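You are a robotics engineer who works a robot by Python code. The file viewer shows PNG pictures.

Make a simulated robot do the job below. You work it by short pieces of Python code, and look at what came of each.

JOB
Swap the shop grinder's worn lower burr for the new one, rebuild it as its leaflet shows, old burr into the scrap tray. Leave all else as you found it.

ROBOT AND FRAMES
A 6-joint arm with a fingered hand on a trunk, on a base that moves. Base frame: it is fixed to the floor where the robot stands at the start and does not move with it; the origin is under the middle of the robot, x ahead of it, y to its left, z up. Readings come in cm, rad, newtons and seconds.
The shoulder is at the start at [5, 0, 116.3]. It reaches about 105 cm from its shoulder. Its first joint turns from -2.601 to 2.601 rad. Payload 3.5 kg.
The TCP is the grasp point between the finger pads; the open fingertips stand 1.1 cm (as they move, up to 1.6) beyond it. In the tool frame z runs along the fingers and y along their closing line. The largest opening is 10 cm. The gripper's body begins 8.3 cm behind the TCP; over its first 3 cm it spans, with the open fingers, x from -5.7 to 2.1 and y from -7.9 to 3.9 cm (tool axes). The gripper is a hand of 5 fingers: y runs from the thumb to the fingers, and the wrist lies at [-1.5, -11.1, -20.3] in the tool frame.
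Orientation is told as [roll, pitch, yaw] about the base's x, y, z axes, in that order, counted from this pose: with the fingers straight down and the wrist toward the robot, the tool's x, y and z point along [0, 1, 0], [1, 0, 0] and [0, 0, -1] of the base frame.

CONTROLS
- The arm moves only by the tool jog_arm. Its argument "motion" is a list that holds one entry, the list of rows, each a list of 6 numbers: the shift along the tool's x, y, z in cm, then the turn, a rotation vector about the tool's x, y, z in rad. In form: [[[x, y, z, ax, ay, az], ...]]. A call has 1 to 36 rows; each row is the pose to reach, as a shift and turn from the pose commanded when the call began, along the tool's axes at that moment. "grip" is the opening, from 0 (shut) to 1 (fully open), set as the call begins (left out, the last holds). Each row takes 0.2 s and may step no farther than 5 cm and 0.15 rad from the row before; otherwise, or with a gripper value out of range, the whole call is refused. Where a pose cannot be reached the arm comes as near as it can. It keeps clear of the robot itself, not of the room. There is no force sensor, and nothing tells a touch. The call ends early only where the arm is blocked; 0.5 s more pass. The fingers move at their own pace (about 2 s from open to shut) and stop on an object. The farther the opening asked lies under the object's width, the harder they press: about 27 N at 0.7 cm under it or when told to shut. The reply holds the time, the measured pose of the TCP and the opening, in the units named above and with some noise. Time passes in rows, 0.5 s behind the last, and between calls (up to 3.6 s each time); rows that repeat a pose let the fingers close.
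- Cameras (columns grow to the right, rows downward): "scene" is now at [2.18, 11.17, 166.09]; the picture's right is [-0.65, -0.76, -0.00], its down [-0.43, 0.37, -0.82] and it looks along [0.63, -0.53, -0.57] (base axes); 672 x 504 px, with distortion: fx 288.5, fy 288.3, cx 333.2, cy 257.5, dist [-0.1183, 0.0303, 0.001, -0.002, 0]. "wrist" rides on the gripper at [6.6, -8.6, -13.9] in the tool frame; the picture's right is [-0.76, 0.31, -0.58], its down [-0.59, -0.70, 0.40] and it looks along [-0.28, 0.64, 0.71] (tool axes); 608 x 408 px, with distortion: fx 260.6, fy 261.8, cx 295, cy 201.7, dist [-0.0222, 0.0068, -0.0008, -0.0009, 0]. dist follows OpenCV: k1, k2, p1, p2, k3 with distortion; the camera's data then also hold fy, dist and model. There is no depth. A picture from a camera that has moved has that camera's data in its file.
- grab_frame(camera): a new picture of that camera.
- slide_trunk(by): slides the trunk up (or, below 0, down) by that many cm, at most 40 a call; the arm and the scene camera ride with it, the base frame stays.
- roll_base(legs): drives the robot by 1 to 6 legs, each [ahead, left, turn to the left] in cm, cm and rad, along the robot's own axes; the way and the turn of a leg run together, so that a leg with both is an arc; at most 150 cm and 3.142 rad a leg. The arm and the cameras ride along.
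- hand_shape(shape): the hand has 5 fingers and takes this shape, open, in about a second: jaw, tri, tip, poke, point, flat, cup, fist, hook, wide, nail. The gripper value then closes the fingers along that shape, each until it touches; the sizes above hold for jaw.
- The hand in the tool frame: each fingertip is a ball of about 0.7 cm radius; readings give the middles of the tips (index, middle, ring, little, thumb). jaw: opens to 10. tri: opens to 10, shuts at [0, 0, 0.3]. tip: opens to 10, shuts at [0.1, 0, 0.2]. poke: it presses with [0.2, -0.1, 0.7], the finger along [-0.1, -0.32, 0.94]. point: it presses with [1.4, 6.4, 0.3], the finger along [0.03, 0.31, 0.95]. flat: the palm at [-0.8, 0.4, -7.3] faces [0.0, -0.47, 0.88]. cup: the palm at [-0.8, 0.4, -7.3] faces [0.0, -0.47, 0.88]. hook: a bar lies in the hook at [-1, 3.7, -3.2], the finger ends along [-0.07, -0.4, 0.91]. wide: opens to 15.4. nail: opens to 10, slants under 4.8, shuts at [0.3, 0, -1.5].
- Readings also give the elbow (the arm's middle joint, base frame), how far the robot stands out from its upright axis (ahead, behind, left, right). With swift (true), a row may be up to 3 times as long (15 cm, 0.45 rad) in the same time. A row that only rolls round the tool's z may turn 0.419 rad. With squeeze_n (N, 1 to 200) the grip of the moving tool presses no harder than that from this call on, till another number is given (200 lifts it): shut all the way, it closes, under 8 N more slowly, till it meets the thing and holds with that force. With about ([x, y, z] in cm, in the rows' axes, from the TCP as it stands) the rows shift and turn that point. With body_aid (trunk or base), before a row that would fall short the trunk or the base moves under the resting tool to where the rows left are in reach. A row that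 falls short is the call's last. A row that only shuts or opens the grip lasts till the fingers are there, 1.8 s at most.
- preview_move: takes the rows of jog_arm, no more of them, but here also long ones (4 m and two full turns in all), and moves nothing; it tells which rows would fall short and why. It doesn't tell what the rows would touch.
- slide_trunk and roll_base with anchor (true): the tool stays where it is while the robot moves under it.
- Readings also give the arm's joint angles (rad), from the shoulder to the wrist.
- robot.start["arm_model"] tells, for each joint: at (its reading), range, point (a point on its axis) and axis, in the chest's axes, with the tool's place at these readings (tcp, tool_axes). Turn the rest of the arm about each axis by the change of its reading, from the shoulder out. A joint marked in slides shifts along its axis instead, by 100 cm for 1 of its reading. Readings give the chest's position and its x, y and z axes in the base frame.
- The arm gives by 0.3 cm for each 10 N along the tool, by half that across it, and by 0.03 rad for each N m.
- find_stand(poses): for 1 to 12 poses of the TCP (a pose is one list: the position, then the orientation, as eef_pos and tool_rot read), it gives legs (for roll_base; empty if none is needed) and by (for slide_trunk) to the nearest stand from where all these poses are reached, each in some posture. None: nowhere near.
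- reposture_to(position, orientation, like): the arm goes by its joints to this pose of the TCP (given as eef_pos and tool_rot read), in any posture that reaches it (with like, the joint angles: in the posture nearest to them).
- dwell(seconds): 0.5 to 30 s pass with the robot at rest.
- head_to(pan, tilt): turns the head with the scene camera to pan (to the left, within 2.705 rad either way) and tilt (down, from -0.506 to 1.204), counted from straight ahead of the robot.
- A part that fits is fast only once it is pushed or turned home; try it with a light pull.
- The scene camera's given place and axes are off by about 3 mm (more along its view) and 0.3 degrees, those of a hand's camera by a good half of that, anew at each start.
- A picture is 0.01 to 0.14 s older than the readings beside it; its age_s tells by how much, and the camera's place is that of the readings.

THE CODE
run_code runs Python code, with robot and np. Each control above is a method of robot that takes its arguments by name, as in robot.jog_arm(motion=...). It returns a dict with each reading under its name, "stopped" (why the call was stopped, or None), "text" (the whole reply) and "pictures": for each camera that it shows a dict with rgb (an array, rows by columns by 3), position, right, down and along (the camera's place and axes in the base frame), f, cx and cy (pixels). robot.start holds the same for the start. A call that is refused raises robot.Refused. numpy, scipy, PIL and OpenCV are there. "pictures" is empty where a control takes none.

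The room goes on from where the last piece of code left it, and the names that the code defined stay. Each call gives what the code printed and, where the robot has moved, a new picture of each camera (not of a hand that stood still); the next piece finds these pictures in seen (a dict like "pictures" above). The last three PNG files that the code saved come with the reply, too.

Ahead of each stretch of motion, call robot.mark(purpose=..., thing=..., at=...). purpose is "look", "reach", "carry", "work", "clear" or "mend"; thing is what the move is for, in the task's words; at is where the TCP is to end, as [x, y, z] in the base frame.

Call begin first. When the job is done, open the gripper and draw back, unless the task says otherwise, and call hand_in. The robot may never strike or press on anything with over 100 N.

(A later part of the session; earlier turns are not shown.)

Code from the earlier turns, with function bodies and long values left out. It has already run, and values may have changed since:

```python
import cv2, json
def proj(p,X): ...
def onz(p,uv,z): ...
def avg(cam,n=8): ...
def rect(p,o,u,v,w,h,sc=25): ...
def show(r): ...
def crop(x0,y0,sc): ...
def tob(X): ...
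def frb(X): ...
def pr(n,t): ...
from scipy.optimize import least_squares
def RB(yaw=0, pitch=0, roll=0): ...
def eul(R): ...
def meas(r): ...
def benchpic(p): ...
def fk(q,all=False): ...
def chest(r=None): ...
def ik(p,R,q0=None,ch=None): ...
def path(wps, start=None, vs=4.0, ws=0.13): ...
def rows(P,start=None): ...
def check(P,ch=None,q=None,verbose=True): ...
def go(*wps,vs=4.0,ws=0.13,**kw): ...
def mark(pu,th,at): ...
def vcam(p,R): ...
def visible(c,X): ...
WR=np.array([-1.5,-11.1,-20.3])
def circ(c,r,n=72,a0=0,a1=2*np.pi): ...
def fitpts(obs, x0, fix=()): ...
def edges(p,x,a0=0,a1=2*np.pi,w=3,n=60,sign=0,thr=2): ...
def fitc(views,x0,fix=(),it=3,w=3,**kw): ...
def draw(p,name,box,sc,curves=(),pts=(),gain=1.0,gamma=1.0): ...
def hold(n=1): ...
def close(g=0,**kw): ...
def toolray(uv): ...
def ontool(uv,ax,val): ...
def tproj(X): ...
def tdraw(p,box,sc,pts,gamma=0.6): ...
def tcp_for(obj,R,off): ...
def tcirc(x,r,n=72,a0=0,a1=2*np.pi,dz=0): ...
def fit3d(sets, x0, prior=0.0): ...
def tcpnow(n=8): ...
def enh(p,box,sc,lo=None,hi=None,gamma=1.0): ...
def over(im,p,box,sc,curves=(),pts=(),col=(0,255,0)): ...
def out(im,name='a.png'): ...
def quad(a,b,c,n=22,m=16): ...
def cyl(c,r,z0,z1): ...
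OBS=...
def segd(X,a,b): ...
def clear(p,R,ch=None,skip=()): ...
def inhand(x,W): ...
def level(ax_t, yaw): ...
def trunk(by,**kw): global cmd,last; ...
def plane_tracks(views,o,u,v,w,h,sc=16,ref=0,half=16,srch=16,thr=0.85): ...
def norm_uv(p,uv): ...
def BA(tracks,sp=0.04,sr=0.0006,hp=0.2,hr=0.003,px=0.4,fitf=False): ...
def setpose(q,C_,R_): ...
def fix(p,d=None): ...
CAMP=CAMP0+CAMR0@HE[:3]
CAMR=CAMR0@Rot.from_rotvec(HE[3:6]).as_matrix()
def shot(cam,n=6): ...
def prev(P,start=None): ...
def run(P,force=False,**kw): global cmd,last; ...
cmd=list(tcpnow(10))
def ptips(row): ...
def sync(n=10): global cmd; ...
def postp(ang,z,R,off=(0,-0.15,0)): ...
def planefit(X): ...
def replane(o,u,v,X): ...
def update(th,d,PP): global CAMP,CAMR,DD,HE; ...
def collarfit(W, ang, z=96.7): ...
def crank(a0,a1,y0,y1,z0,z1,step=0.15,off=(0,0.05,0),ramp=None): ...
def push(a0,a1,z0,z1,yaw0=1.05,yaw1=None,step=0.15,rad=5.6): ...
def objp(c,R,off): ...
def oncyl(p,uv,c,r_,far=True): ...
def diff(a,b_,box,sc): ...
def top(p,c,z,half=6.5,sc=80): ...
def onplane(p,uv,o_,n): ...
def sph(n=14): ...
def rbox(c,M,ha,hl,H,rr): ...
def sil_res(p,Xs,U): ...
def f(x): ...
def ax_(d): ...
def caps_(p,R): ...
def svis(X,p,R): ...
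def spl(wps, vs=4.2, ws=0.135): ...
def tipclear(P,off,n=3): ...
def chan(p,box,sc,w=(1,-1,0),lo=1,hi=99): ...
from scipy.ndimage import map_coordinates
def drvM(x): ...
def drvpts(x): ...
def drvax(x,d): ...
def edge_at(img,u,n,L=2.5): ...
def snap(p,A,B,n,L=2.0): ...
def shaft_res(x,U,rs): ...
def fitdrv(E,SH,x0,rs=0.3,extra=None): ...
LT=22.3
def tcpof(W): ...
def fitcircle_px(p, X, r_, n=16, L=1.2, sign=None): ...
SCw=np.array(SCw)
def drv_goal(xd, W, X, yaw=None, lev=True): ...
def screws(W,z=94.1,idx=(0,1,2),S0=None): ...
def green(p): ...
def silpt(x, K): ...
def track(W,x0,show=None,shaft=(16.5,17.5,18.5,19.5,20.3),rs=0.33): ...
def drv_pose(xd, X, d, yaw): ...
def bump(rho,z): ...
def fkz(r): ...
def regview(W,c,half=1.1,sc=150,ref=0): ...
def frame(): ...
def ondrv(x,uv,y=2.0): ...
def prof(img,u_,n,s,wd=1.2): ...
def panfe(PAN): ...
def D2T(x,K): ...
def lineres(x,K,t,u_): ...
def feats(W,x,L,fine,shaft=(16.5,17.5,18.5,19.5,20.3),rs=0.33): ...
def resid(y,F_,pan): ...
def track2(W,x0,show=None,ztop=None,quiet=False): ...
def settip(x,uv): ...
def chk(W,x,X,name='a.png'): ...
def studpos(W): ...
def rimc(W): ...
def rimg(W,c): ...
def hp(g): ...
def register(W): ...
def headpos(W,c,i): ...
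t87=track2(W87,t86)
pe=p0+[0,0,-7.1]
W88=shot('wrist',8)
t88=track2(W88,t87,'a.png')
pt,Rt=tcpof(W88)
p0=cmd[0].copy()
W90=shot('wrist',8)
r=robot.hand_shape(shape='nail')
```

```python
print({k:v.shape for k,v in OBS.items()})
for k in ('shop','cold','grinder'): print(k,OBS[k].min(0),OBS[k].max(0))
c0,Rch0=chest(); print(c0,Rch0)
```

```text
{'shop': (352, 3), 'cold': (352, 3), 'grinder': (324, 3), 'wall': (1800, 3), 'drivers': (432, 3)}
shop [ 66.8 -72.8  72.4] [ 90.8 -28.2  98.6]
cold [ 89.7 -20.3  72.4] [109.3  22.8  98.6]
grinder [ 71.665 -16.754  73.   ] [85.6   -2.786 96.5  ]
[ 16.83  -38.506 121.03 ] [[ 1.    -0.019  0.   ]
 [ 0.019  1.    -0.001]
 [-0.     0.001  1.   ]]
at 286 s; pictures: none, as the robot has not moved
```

```python
HOLES=np.array([(101.42,-27.25),(101.45,-30.3),(101.48,-33.3)])
def reach(p,R,ch): 
    sh=ch[0]+ch[1]@np.array([5.04,0.09,0.03]); return np.linalg.norm(p+R@WR-sh)
res=[]
for a in (17,20,23,26):
  for l in (-25,-20,-15,-10,-5,0,5,10,15):
    ch=(np.array([a,l,121.]),np.eye(3)); row=[]
    for T in [np.r_[h,74.0] for h in HOLES]+[np.array([107.9,-31.3,76.3])]:
        best=max((clear(T,RB(y),ch)[0][0] if 48.3<reach(T,RB(y),ch)<80.7 else -9,round(y,1)) for y in np.arange(-1.6,1.3,0.1))
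        row.append(best)
    ys=[round(y,1) for y in np.arange(-1.6,1.3,0.2) if min(reach(np.r_[s_[:2],93.3],RB(y),ch) for s_ in SCw)>48.4]
    print(a,l,[(float(x),float(y)) for x,y in row],'grinder yaws ok:',len(ys),[float(y) for y in ys][:12])
```

```text
17 -25 [(1.0, -0.6), (-0.0, -0.8), (0.7, -1.4), (-0.5, -0.7)] grinder yaws ok: 9 [-1.6, -1.4, -1.2, -1.0, -0.8, -0.6, 0.8, 1.0, 1.2]
17 -20 [(1.0, -0.6), (0.3, -0.8), (1.7, -1.4), (-0.5, -0.7)] grinder yaws ok: 8 [-1.6, -1.4, -1.2, -1.0, -0.8, 0.8, 1.0, 1.2]
17 -15 [(1.0, -0.5), (0.7, -0.7), (1.3, -1.3), (-0.2, -0.5)] grinder yaws ok: 7 [-1.6, -1.4, -1.2, -1.0, 0.8, 1.0, 1.2]
17 -10 [(1.0, -0.4), (1.0, -0.7), (0.8, -1.1), (-9.0, 1.3)] grinder yaws ok: 7 [-1.6, -1.4, -1.2, -1.0, 0.8, 1.0, 1.2]
17 -5 [(0.8, -0.3), (0.9, -0.6), (1.0, -0.9), (-9.0, 1.3)] grinder yaws ok: 7 [-1.6, -1.4, -1.2, -1.0, 0.8, 1.0, 1.2]
17 0 [(0.4, -0.2), (0.7, -0.5), (0.7, -0.8), (-9.0, 1.3)] grinder yaws ok: 7 [-1.6, -1.4, -1.2, 0.6, 0.8, 1.0, 1.2]
17 5 [(0.2, -0.2), (0.3, -0.4), (-9.0, 1.3), (-9.0, 1.3)] grinder yaws ok: 9 [-1.6, -1.4, -1.2, -1.0, 0.4, 0.6, 0.8, 1.0, 1.2]
17 10 [(-9.0, 1.3), (-9.0, 1.3), (-9.0, 1.3), (-9.0, 1.3)] grinder yaws ok: 11 [-1.6, -1.4, -1.2, -1.0, -0.0, 0.2, 0.4, 0.6, 0.8, 1.0, 1.2]
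17 15 [(-9.0, 1.3), (-9.0, 1.3), (-9.0, 1.3), (-9.0, 1.3)] grinder yaws ok: 15 [-1.6, -1.4, -1.2, -1.0, -0.8, -0.6, -0.4, -0.2, -0.0, 0.2, 0.4, 0.6]
20 -25 [(1.0, -0.6), (0.8, -1.5), (1.2, -1.6), (1.5, -1.0)] grinder yaws ok: 5 [-1.6, -1.4, -1.2, -1.0, 1.2]
20 -20 [(1.1, -0.6), (0.6, -1.5), (2.1, -1.5), (1.5, -1.0)] grinder yaws ok: 4 [-1.6, -1.4, -1.2, 1.2]
20 -15 [(1.1, -0.5), (0.7, -0.7), (1.4, -1.3), (1.5, -1.0)] grinder yaws ok: 4 [-1.6, -1.4, -1.2, 1.2]
20 -10 [(1.0, -0.4), (1.0, -0.7), (0.8, -1.1), (1.5, -1.0)] grinder yaws ok: 4 [-1.6, -1.4, 1.0, 1.2]
20 -5 [(0.9, -0.3), (0.8, -0.6), (1.0, -0.9), (0.8, -0.4)] grinder yaws ok: 4 [-1.6, -1.4, 1.0, 1.2]
20 0 [(0.5, -0.2), (0.7, -0.5), (0.7, -0.8), (-9.0, 1.3)] grinder yaws ok: 5 [-1.6, -1.4, 0.8, 1.0, 1.2]
20 5 [(0.1, -0.1), (0.4, -0.4), (0.5, -0.7), (-9.0, 1.3)] grinder yaws ok: 6 [-1.6, -1.4, 0.6, 0.8, 1.0, 1.2]
20 10 [(0.1, -0.1), (-0.0, -0.3), (-9.0, 1.3), (-9.0, 1.3)] grinder yaws ok: 7 [-1.6, -1.4, 0.4, 0.6, 0.8, 1.0, 1.2]
20 15 [(-2.7, -0.6), (-9.0, 1.3), (-9.0, 1.3), (-9.0, 1.3)] grinder yaws ok: 9 [-1.6, -1.4, -1.2, 0.2, 0.4, 0.6, 0.8, 1.0, 1.2]
23 -25 [(1.0, -0.6), (0.8, -1.5), (1.2, -1.6), (1.5, -1.0)] grinder yaws ok: 3 [-1.6, -1.4, -1.2]
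23 -20 [(1.1, -0.6), (0.7, -1.5), (2.1, -1.5), (1.5, -1.0)] grinder yaws ok: 2 [-1.6, -1.4]
23 -15 [(1.1, -0.5), (0.8, -0.7), (1.5, -1.3), (1.5, -1.0)] grinder yaws ok: 1 [-1.6]
23 -10 [(1.0, -0.4), (1.1, -0.7), (0.8, -0.9), (1.5, -1.0)] grinder yaws ok: 1 [-1.6]
23 -5 [(0.9, -0.3), (0.8, -0.6), (1.0, -0.9), (1.5, -1.0)] grinder yaws ok: 2 [-1.6, 1.2]
23 0 [(0.6, -0.2), (0.7, -0.5), (0.7, -0.8), (1.5, -1.0)] grinder yaws ok: 2 [-1.6, 1.2]
23 5 [(0.2, -0.1), (0.5, -0.4), (0.4, -0.7), (0.8, -0.4)] grinder yaws ok: 3 [-1.6, 1.0, 1.2]
23 10 [(-0.0, -0.1), (0.1, -0.3), (0.2, -0.6), (-9.0, 1.3)] grinder yaws ok: 5 [-1.6, 0.6, 0.8, 1.0, 1.2]
23 15 [(-0.7, -0.1), (-0.3, -0.3), (-9.0, 1.3), (-9.0, 1.3)] grinder yaws ok: 6 [-1.6, 0.4, 0.6, 0.8, 1.0, 1.2]
26 -25 [(1.0, -0.7), (0.8, -1.5), (1.2, -1.5), (1.5, -1.0)] grinder yaws ok: 2 [-1.6, -1.4]
26 -20 [(1.2, -0.6), (0.8, -1.5), (2.1, -1.5), (1.5, -1.0)] grinder yaws ok: 1 [-1.6]
26 -15 [(1.1, -0.5), (0.9, -0.7), (1.6, -1.3), (1.5, -1.0)] grinder yaws ok: 0 []
26 -10 [(1.1, -0.4), (1.1, -0.7), (1.0, -1.6), (1.5, -1.0)] grinder yaws ok: 0 []
26 -5 [(0.9, -0.3), (0.9, -0.6), (1.0, -0.9), (1.5, -1.0)] grinder yaws ok: 0 []
26 0 [(0.7, -0.2), (0.6, -0.5), (0.7, -0.8), (1.5, -1.0)] grinder yaws ok: 0 []
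26 5 [(0.3, -0.1), (0.5, -0.4), (0.4, -0.7), (1.7, -0.3)] grinder yaws ok: 1 [1.2]
26 10 [(-0.0, 0.0), (0.2, -0.3), (0.2, -0.6), (1.7, -0.3)] grinder yaws ok: 2 [1.0, 1.2]
26 15 [(-0.2, 0.0), (-0.2, -0.2), (0.0, -0.5), (-9.0, 1.3)] grinder yaws ok: 4 [0.6, 0.8, 1.0, 1.2]
at 286 s; pictures: none, as the robot has not moved
```

```python
W91=shot('wrist',10)
def gridov(W,box,sc,x=0.0,ys=np.arange(-8,-3.9,0.5),zs=np.arange(-5,1.6,0.5),gamma=0.6):
    im=enh(W,box,sc,gamma=gamma)
    for y in ys:
        for z in zs:
            q=(tproj([x,y,z])+.5-box[:2])*sc; big=abs(y-round(y))<.01 and abs(z-round(z))<.01
            cv2.circle(im,(int(q[0]),int(q[1])),2 if big else 1,(255,0,255) if big else (0,255,255),-1)
            if big and (z==0 or y==ys[0] or y==ys[-1]): cv2.putText(im,'%d,%d'%(y,z),(int(q[0])+3,int(q[1])-3),0,0.45,(255,255,0),1)
    return im
bx=np.array((215,280,345,400))
a=gridov(W91,bx,8); q=(tproj([0,-5.8,0.37])+.5-bx[:2])*8; cv2.circle(a,(int(q[0]),int(q[1])),int(0.7*261/(np.array([0,-5.8,.37])-CAMP).dot(CAMR[:,2])*8),(0,255,0),1); out(a,'a.png')
bx=np.array((280,130,390,230))
a=gridov(W91,bx,10,x=0.1,ys=np.arange(4,8.1,0.5)); q=(tproj([0.11,5.51,-0.05])+.5-bx[:2])*10; cv2.circle(a,(int(q[0]),int(q[1])),int(0.7*261/(np.array([0.11,5.51,-0.05])-CAMP).dot(CAMR[:,2])*10),(0,255,0),1); out(a,'b.png')
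```

```text
at 286 s; pictures: a.png, b.png
```

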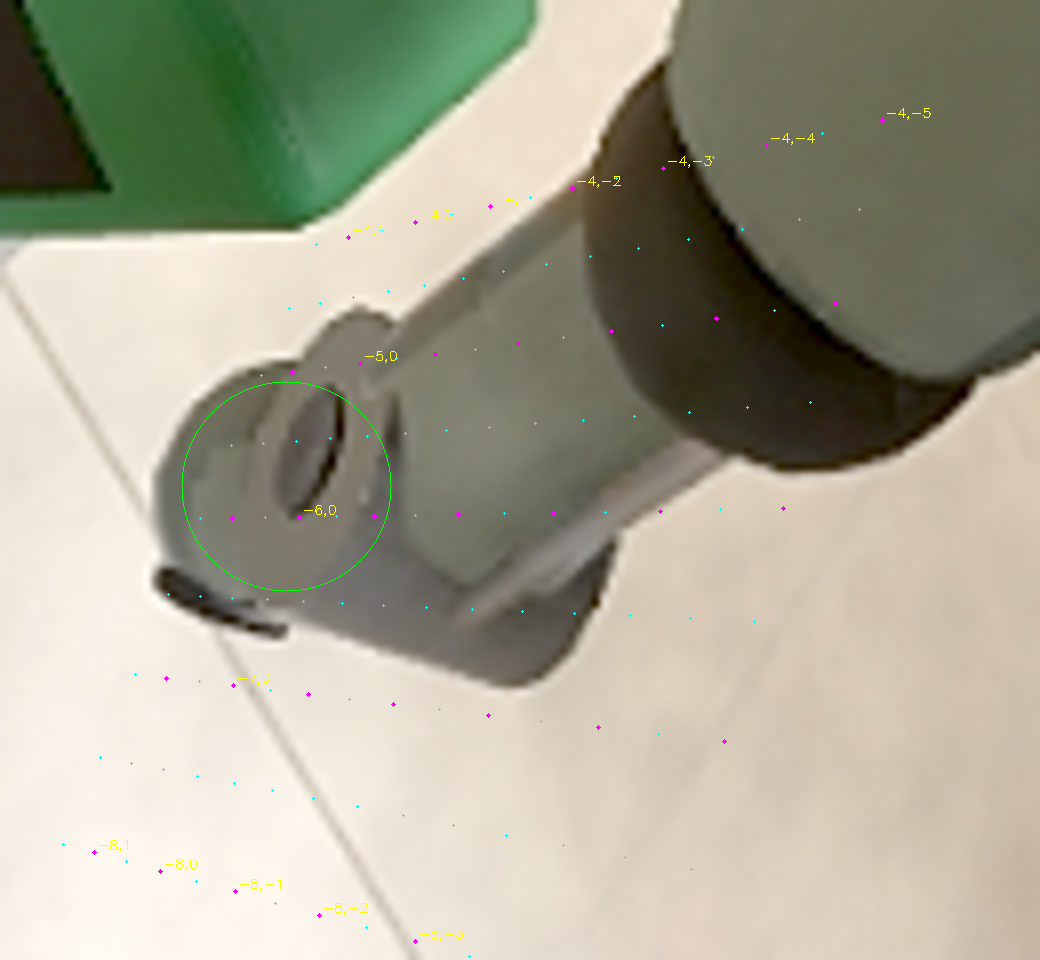

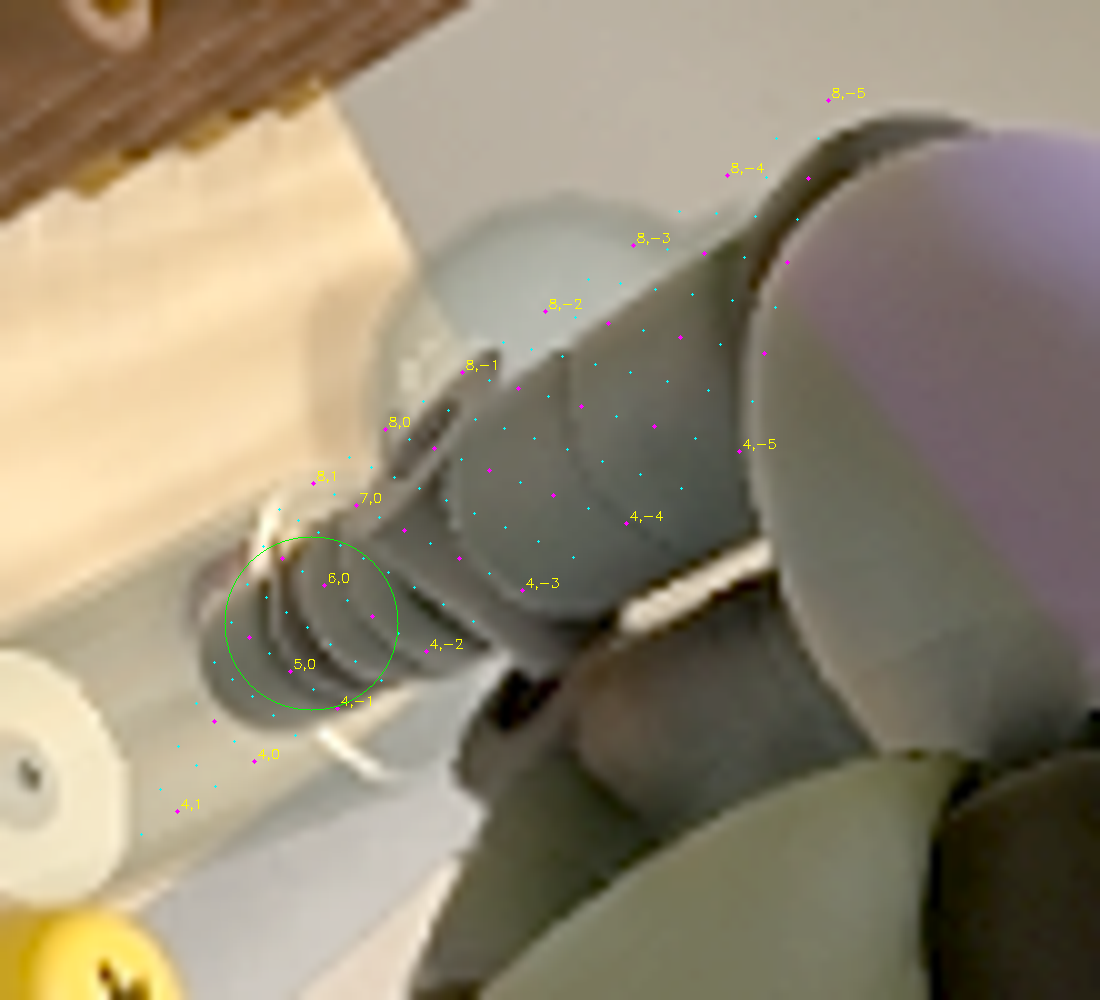

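```python
hv=np.array([78.45,-9.95,98.3]); YG=0.45
mark('reach','old lower burr',hv)
r=robot.hand_shape(shape='tri'); last=r; print(r['fingertips'],r['finger_gap'])
P=spl([([72,-85,103],RB(-0.85)),([79,-58,106],RB(-0.35)),([82,-32,106],RB(0.15)),([79.5,-14,102.5],RB(YG)),(hv,RB(YG))])
check(P); print(len(P),min(clear(*p)[0] for p in P[2:-1]),min(tipclear(P[:-3],[0,5,1])+tipclear(P[:-3],[0,-5,1])))
r=run(P,grip=0.77); print(r['fingertips'])
W92=shot('wrist',12); S92=shot('scene',8)
out(enh(W92,(170,150,400,380),5,gamma=0.7),'a.png')
```

```text
[[0.84, 5.55, -0.07], [-1.02, 5.18, 0.49], [-2.35, -1.72, -4.08], [-3.35, -1.61, -4.73], [-0.03, -5.85, 0.3]] 9.84
22 / 23 [78.45 -9.95 98.3 ] q [-0.42   1.524  0.     0.042  0.008 -0.878 -0.014]  []
23 (8.8, 'grinder', 'palm') (6.5, 'shop')
t 292.4 pos [ 78.551 -10.23   98.49 ] err [ 0.101 -0.28   0.19 ] rerr [-0.  3.  2.] gap 7.34 q [-0.412, 1.529, 0.0, 0.042, 0.019, -0.885, -0.028]
[[0.92, 4.58, 0.28], [-0.93, 4.6, 0.41], [-2.41, -1.6, -4.06], [-3.36, -1.46, -4.87], [-0.02, -4.69, 0.32]]
at 292 s; pictures: scene, wrist, a.png
```

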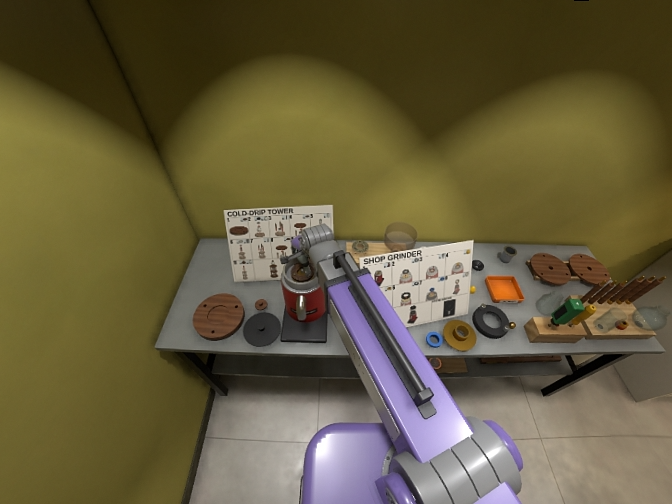

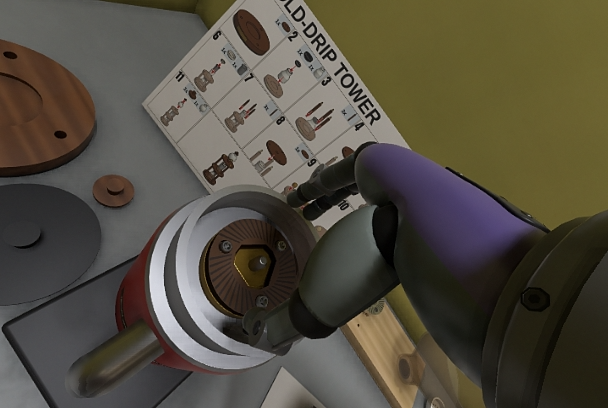

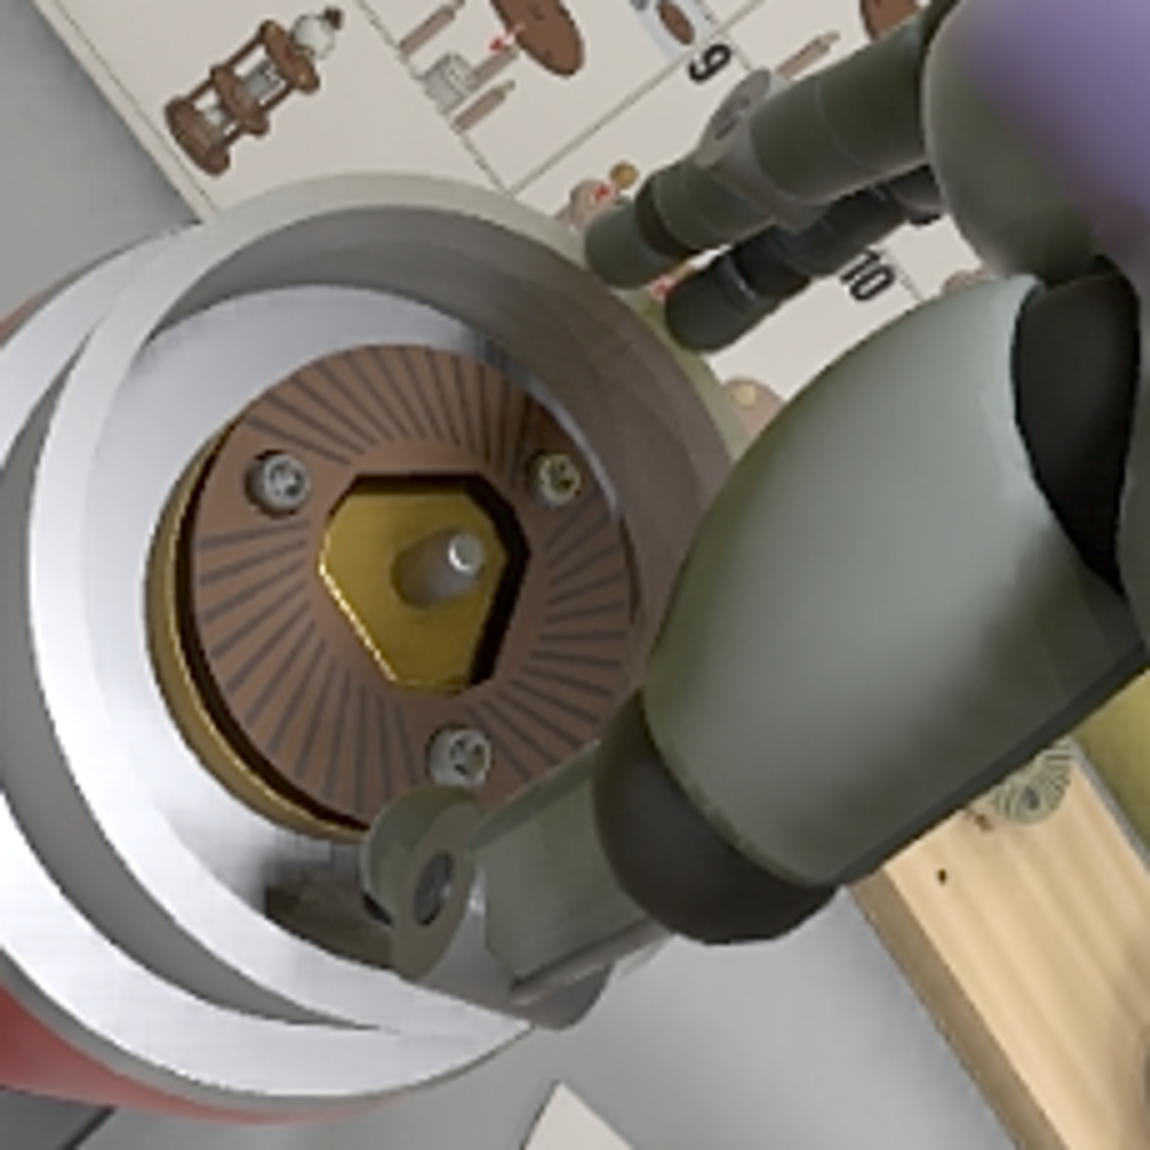

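```python
W=W92
def arcfit(W,c,z,r0,angs,L=2.0,sign=None):
    U=[]
    for a in angs:
        X=np.array([c[0]+r0*np.cos(a),c[1]+r0*np.sin(a),z]); u1=proj(W,X); d=proj(W,X+0.1*np.array([np.cos(a),np.sin(a),0]))-u1; d/=np.linalg.norm(d)
        s=np.arange(-L,L+.01,0.05); Q=u1+s[:,None]*d; v=map_coordinates(W['rgb'].astype(float).mean(2),[Q[:,1],Q[:,0]],order=3); g=np.gradient(v)
        U.append(Q[np.argmax(g*sign if sign else abs(g))])
    return U
def cfit(W,U,z,c,r0,fixr=False):
    X=np.array([onz(W,u_,z) for u_ in U]); o=least_squares(lambda x:np.linalg.norm(X[:,:2]-x[:2],axis=1)-(r0 if fixr else x[2]),[c[0],c[1],r0],loss='soft_l1',f_scale=0.02); return o.x,np.median(abs(o.fun)).round(3)
c=[78.5,-9.95]
Ur=arcfit(W,c,95.5,5.62,np.radians(np.r_[10:110:8]),3,1); Uo=arcfit(W,c,95.5,6.3,np.radians(np.r_[30:80:8]),2,None)
print('rim',cfit(W,Ur,95.5,c,5.62),cfit(W,Ur,95.5,c,5.62,True))
Ub=arcfit(W,c,94,3.78,np.radians(np.r_[20:100:8]),2,1)+arcfit(W,c,94,3.7,np.radians(np.r_[130:200:8]),1.5,-1)
print('burr',cfit(W,Ub,94,c,3.78))
bx=np.array((195,225,275,325)); im=enh(W,bx,11,gamma=0.6)
cb=cfit(W,Ub,94,c,3.78)[0]; cc=lambda r_,z:np.c_[cb[0]+r_*np.cos(np.linspace(0,6.28,160)),cb[1]+r_*np.sin(np.linspace(0,6.28,160)),np.full(160,z)]
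im=over(im,W,bx,11,curves=[cc(cb[2],94),cc(cb[2],93.4),cc(cb[2],92.2)]); out(im,'a.png')
out(enh(W,(215,232,295,318),12,gamma=0.6),'b.png')
print(tcpof(W))
```

```text
rim (array([78.715, -9.935,  5.652]), np.float64(0.006)) (array([78.733, -9.903,  5.62 ]), np.float64(0.007))
burr (array([78.722, -9.959,  3.812]), np.float64(0.012))
(array([ 78.71 , -10.085,  98.657]), array([[-0.437,  0.9  , -0.005],
       [ 0.9  ,  0.437, -0.001],
       [ 0.001, -0.005, -1.   ]]))
at 292 s; pictures: a.png, b.png
```

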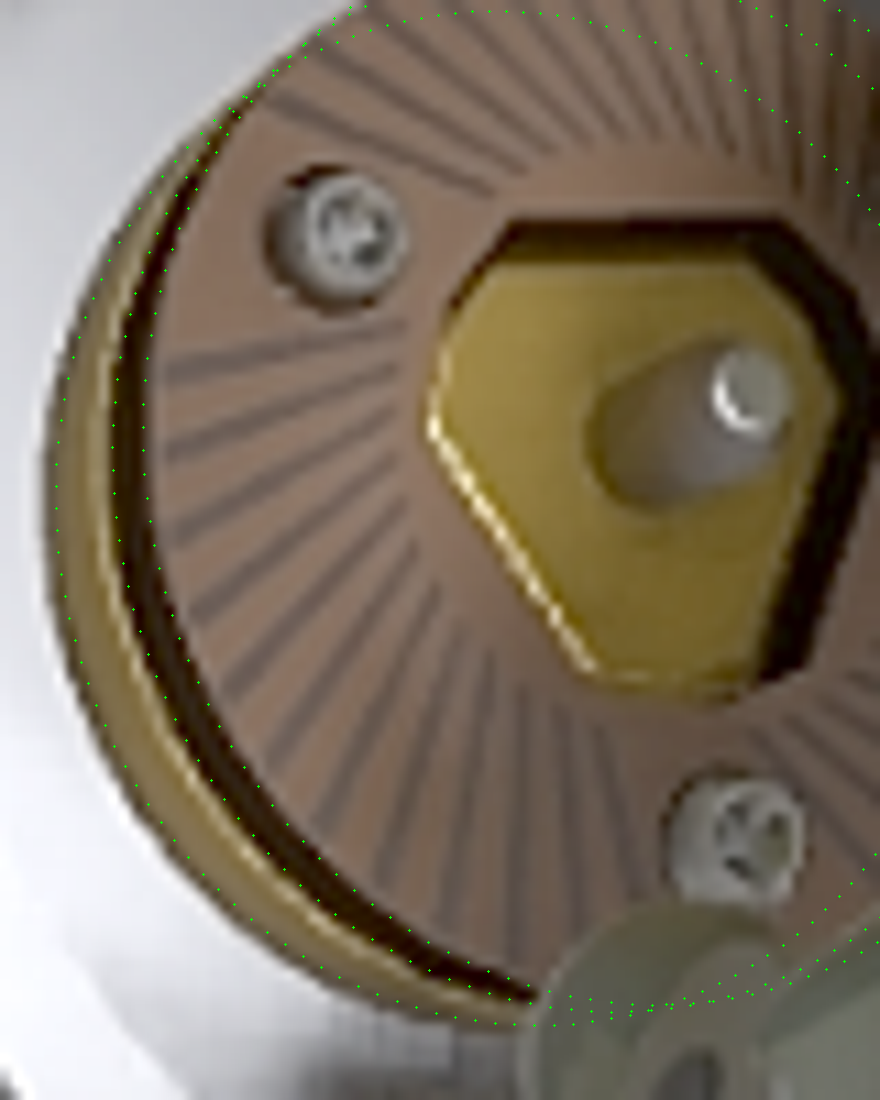

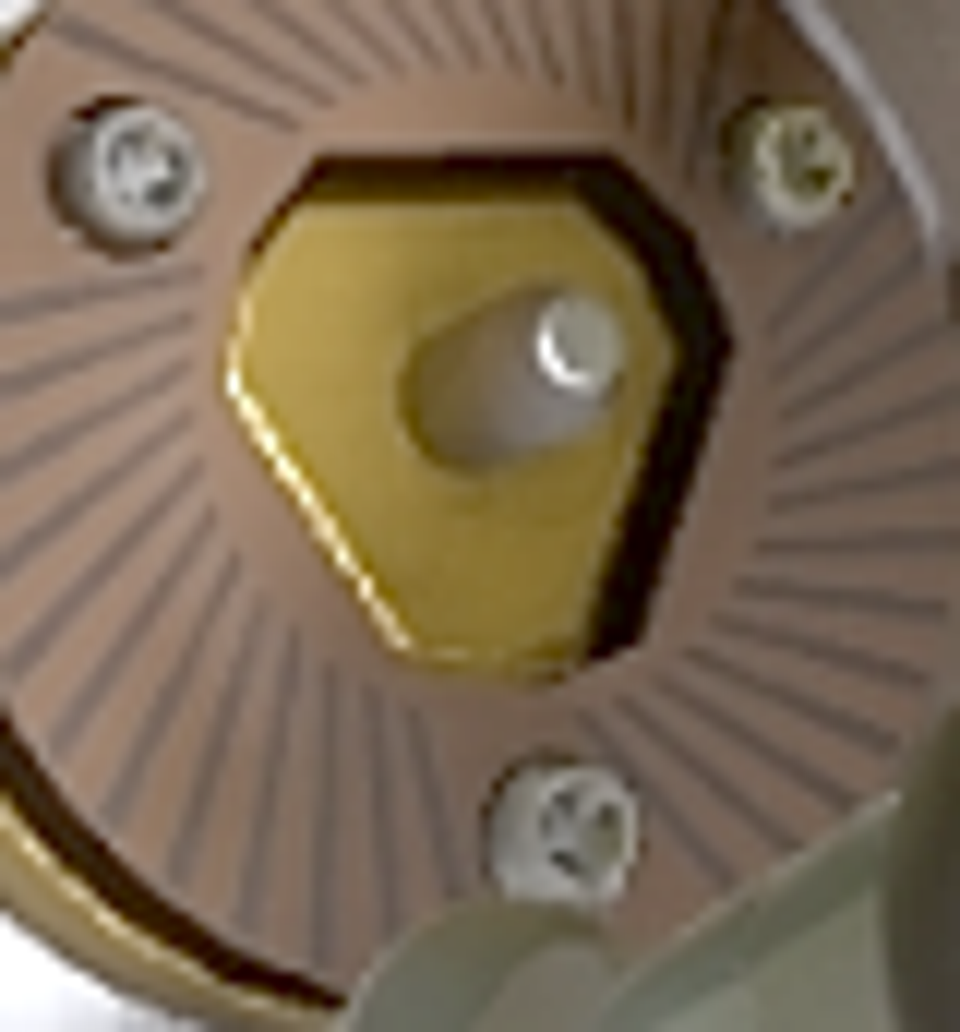

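```python
tips=np.array(last['fingertips'])
bx=np.array((275,170,345,230)); a=tdraw(W92,tuple(bx),14,tips[:2])
bx2=np.array((225,295,295,365)); b=tdraw(W92,tuple(bx2),14,[tips[4]])
out(a,'a.png'); out(b,'b.png')
print([tproj(t) for t in tips[[0,1,4]]])
```

```text
[array([297.043, 195.504]), array([313.572, 209.918]), array([259.236, 319.92 ])]
at 292 s; pictures: a.png, b.png
```

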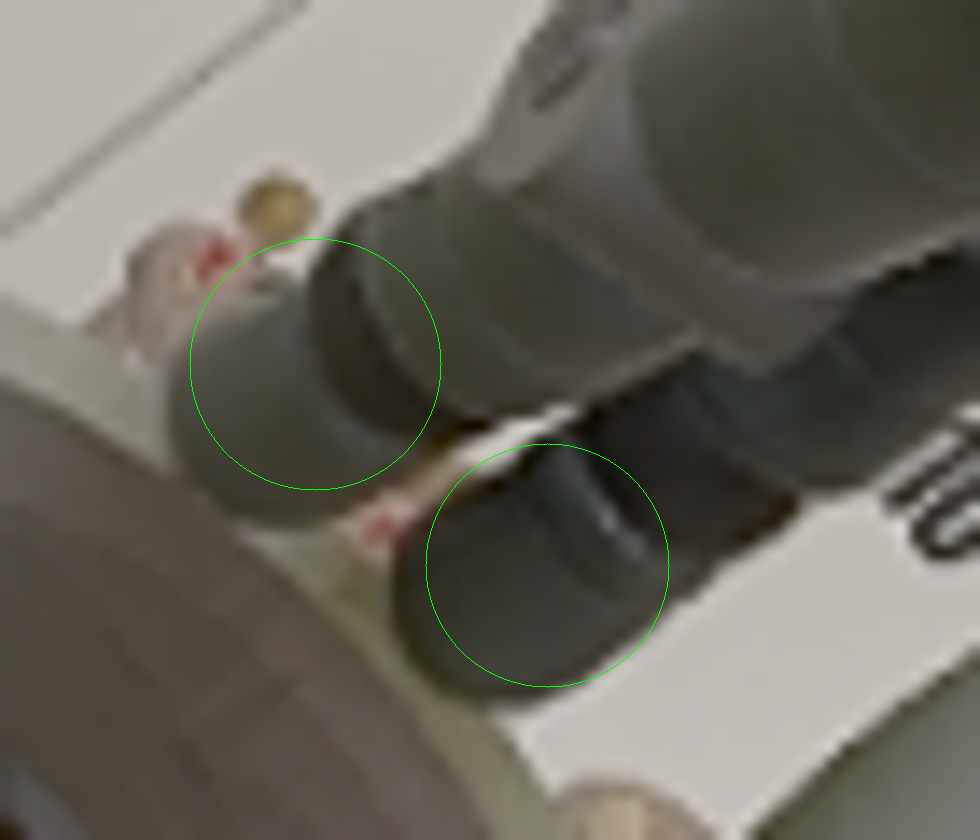

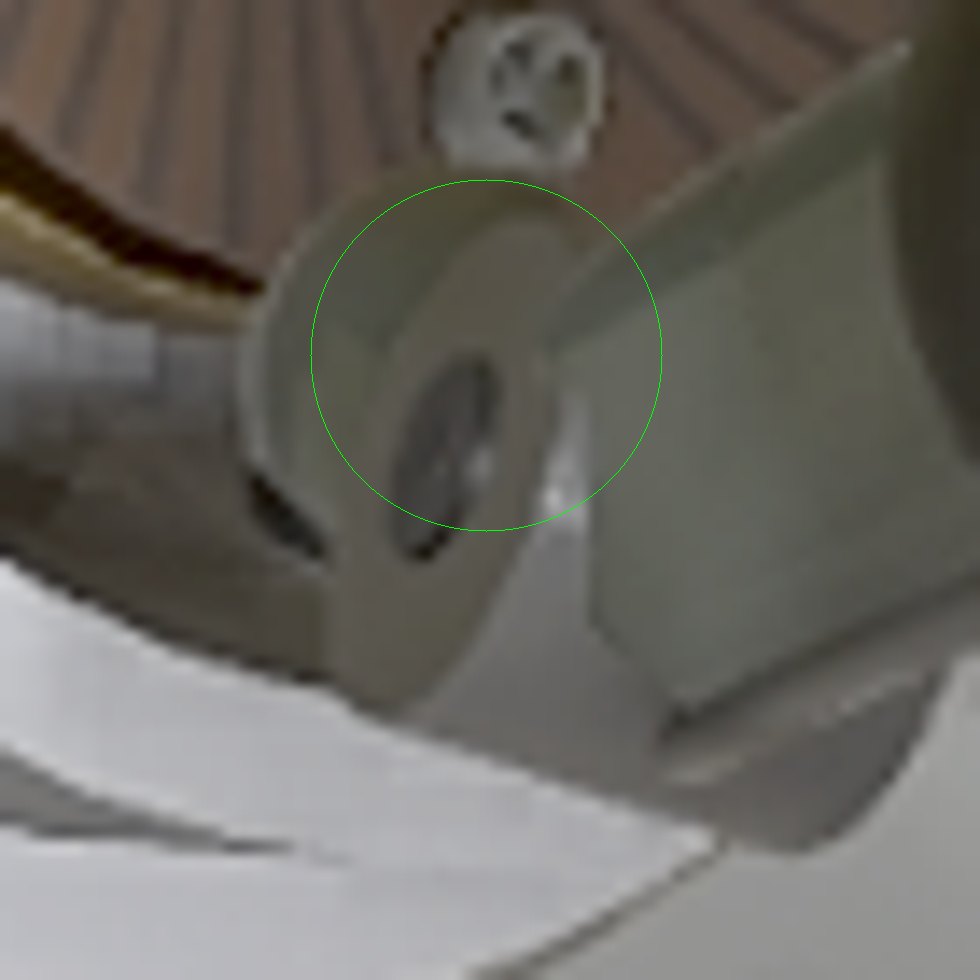

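```python
cb2=crop(225,295,14)
face=[cb2(*u) for u in [(545,222),(565,300),(555,410),(510,560),(440,690),(385,712),(335,660),(330,570),(375,390),(440,280)]]
far=[cb2(*u) for u in [(790,852),(850,830),(905,765),(945,680)]]
def f(v):
    y,z,r_,w=v; o=[]
    for U,x_ in ((face,w),(far,-w)):
        Cc=tproj(np.c_[np.full(300,x_-0.02),y+r_*np.cos(np.linspace(0,6.28,300)),z+r_*np.sin(np.linspace(0,6.28,300))])
        for u_ in U: o.append(np.linalg.norm(Cc-u_,axis=1).min())
    return np.r_[o,2*(tproj([w-0.02,y,z])-cb2(448,457))]
o=least_squares(f,[-5,-1.6,0.95,0.9]); print(o.x,np.abs(o.fun).mean())
```

```text
[-5.555 -1.455  0.794  0.809] 1.0532513683559275
at 292 s; pictures: none, as the robot has not moved
```

```python
obs=[('open',crop(215,280,8)(311,452),(0,-5.82,0.33)),('0.77',cb2(448,457),(-0.02,-4.69,0.32)),('0.70',crop(100,130,4)(632,775),(0.01,-4.24,0.4)),('drv',crop(200,185,7)(488,768),(-0.04,-2.67,0.21))]
for w in (0.6,0.8,1.0,1.2):
    print(w,[ (n,ontool(uv,0,w+t[0])[1:].round(2),np.linalg.norm(ontool(uv,0,w+t[0])[1:]-np.array(t[1:])).round(2)) for n,uv,t in obs])
print([k for k in robot.start.keys()])
S=shot('scene',16); u_=proj(S,cmd[0]).astype(int); out(enh(S,(u_[0]-35,u_[1]-40,u_[0]+35,u_[1]+30),14,gamma=0.7),'a.png')
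```

```text
0.6 [('open', array([-5.88, -1.08]), np.float64(1.41)), ('0.77', array([-5.43, -0.99]), np.float64(1.51)), ('0.70', array([-5.25, -1.  ]), np.float64(1.72)), ('drv', array([-3.63, -0.9 ]), np.float64(1.47))]
0.8 [('open', array([-5.98, -1.51]), np.float64(1.85)), ('0.77', array([-5.55, -1.42]), np.float64(1.94)), ('0.70', array([-5.37, -1.43]), np.float64(2.15)), ('drv', array([-3.81, -1.34]), np.float64(1.92))]
1.0 [('open', array([-6.07, -1.94]), np.float64(2.28)), ('0.77', array([-5.66, -1.86]), np.float64(2.38)), ('0.70', array([-5.49, -1.86]), np.float64(2.59)), ('drv', array([-3.98, -1.77]), np.float64(2.37))]
1.2 [('open', array([-6.17, -2.37]), np.float64(2.72)), ('0.77', array([-5.77, -2.29]), np.float64(2.82)), ('0.70', array([-5.61, -2.3 ]), np.float64(3.03)), ('drv', array([-4.16, -2.2 ]), np.float64(2.83))]
['stopped', 'text', 't', 'eef_pos', 'tool_rot', 'finger_gap', 'shape', 'fingertips', 'joint angles', 'elbow', 'trunk travel left (down, up)', 'robot x, y, heading', 'stands out', 'chest position', 'chest axes', 'head pan, tilt', 'pictures', 'arm_model']
at 292 s; pictures: a.png
```

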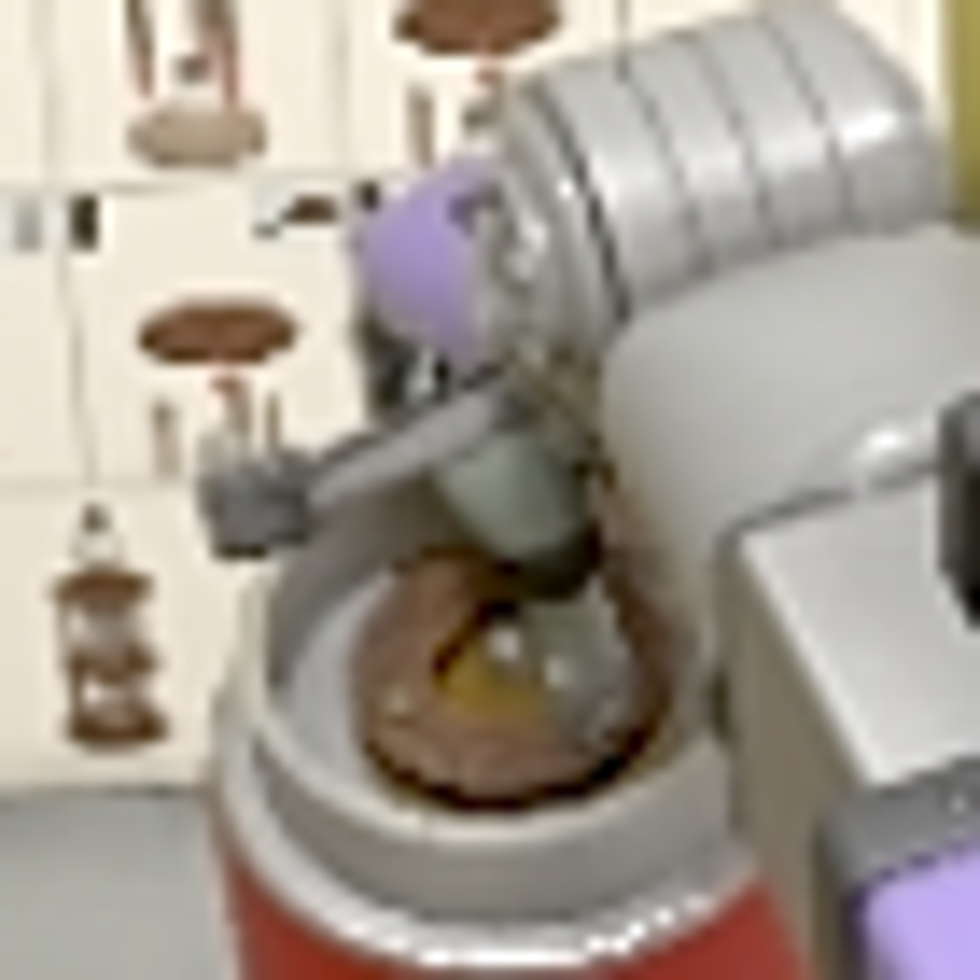

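```python
print('PIP',ontool((318,171.5),0,0.92+0.7),'DIP',ontool((304,192),0,0.92))
def goal(W,X,R,off):
    # command pose that brings tool point off to X (frame of picture W) with orientation R
    pt,Rt=tcpof(W); dR=Rt@cmd[1].T; return np.array(X,float)-R@np.array(off,float)-(pt-cmd[0]), dR.T@R
RBur=RB(YG,0.06); OFFB=[0,-0.065,0.65]
CB=np.array([78.72,-9.95,94.0])
g=goal(W92,CB+[0,0,1.45],RBur,OFFB); print(g[0]-cmd[0])
r=go((g[0],g[1],0.9),grip=0.735); print(r['fingertips'])
W93=shot('wrist',12)
def burrc(W,c=(78.6,-9.95)):
    for it in range(2):
        U=arcfit(W,c,94,3.8,np.radians(np.r_[60:112:6]),2.5,1)+arcfit(W,c,94,3.78,np.radians(np.r_[130:190:6]),2.2,-1)
        x,m=cfit(W,U,94,c,3.81,True); c=x[:2]
    U=arcfit(W,c,95.5,5.63,np.radians(np.r_[60:115:5]),3,1); x2,m2=cfit(W,U,95.5,c,5.64,True)
    print('burr',x[:2],m,'rim',x2[:2],m2); return np.r_[c,94.0]
def tipsw(W,dz=0.3):
    pt,Rt=tcpof(W); return pt+(np.array(last['fingertips'])+[0,0,dz])@Rt.T
cb=burrc(W93); T=tipsw(W93)[[0,1,4]]; print(T-cb,np.linalg.norm((T-cb)[:,:2],axis=1))
out(enh(W93,(170,150,400,380),5,gamma=0.7),'a.png')
```

```text
PIP [ 1.62   4.173 -3.2  ] DIP [ 0.92   4.354 -0.718]
[ 0.104  0.18  -2.562]
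t 293.4 pos [78.67  -9.892 95.84 ] err [ 0.116 -0.122  0.102] rerr [ 4. -3.  5.] gap 7.43 q [-0.415, 1.491, 0.0, 0.056, 0.012, -0.894, -0.023]
[[0.9, 4.3, 0.26], [-0.89, 4.32, 0.45], [-2.41, -1.6, -4.06], [-3.36, -1.46, -4.87], [0.01, -4.46, 0.31]]
burr [ 78.638 -10.107] 0.007 rim [ 78.568 -10.08 ] 0.004
[[ 3.534  2.817  1.165]
 [ 4.324  1.211  0.973]
 [-3.95  -1.803  1.578]] [4.519 4.49  4.342]
at 293 s; pictures: scene, wrist, a.png
```

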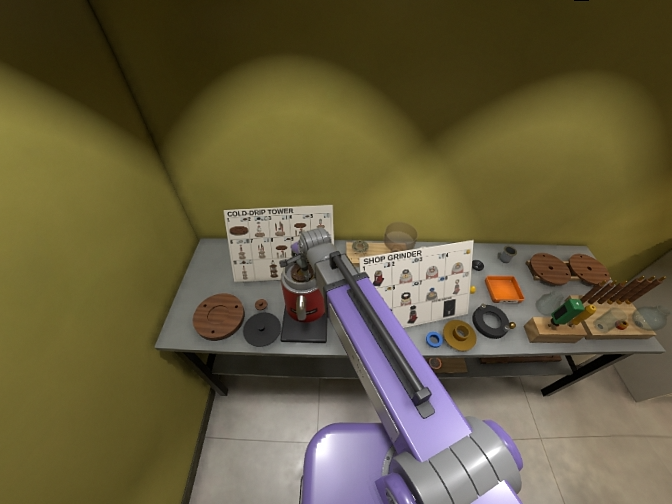

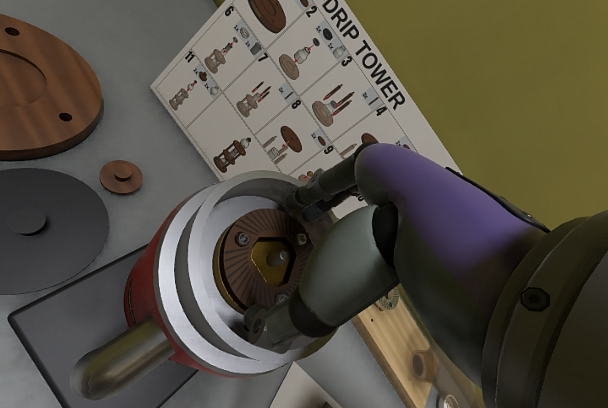

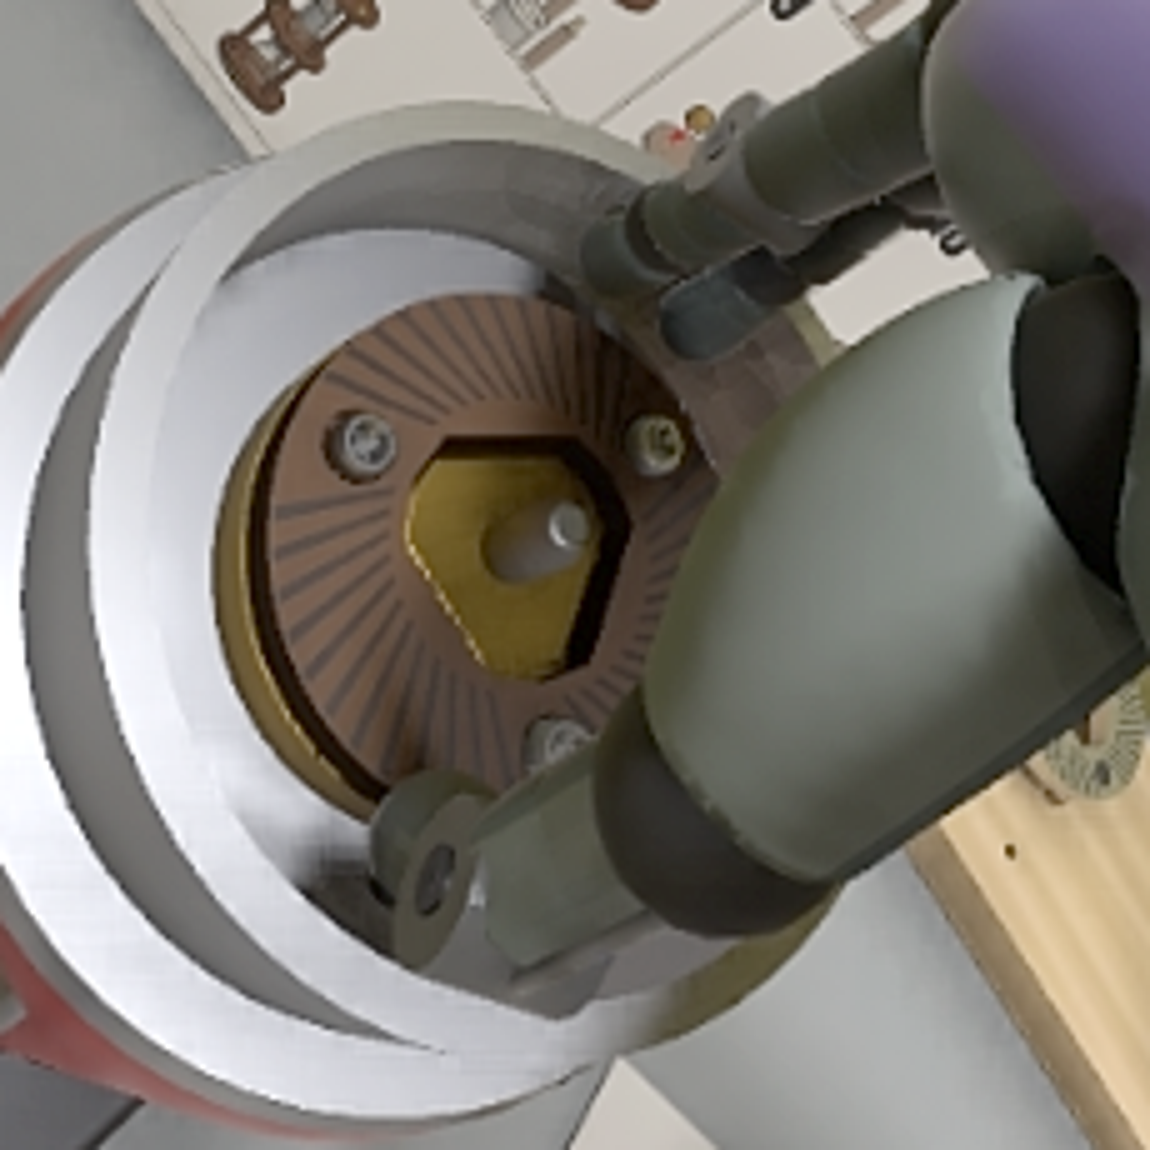

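```python
p0=cmd[0]+[-0.02,-0.1,0]; pe=p0+[0,0,-1.3]
mark('reach','old lower burr',pe)
r=run([(p0,cmd[1])]*2+path([(pe,None,0.26)],start=(p0,cmd[1])),grip=0.755); print(r['fingertips'])
W94=shot('wrist',12); cb=burrc(W94); T=tipsw(W94)[[0,1,4]]; print(T-cb,np.linalg.norm((T-cb)[:,:2],axis=1),tcpof(W94)[0]-cmd[0])
out(enh(W94,(190,160,370,370),5.5,gamma=0.6),'a.png')
```

```text
t 295.3 pos [78.462 -9.86  95.02 ] err [-0.072  0.01   0.582] rerr [ 5. -5.  5.] gap 7.44 q [-0.419, 1.473, 0.0, 0.054, 0.012, -0.873, -0.017]
[[0.86, 4.37, 0.28], [-0.93, 4.27, 0.43], [-2.41, -1.6, -4.06], [-3.36, -1.46, -4.87], [0.0, -4.32, 0.25]]
burr [ 78.691 -10.056] 0.007 rim [ 78.672 -10.02 ] 0.011
[[ 3.317  2.822  0.301]
 [ 4.     1.164  0.154]
 [-4.118 -1.733  0.771]] [4.355 4.166 4.468] [-0.052 -0.027  0.663]
at 295 s; pictures: scene, wrist, a.png
```

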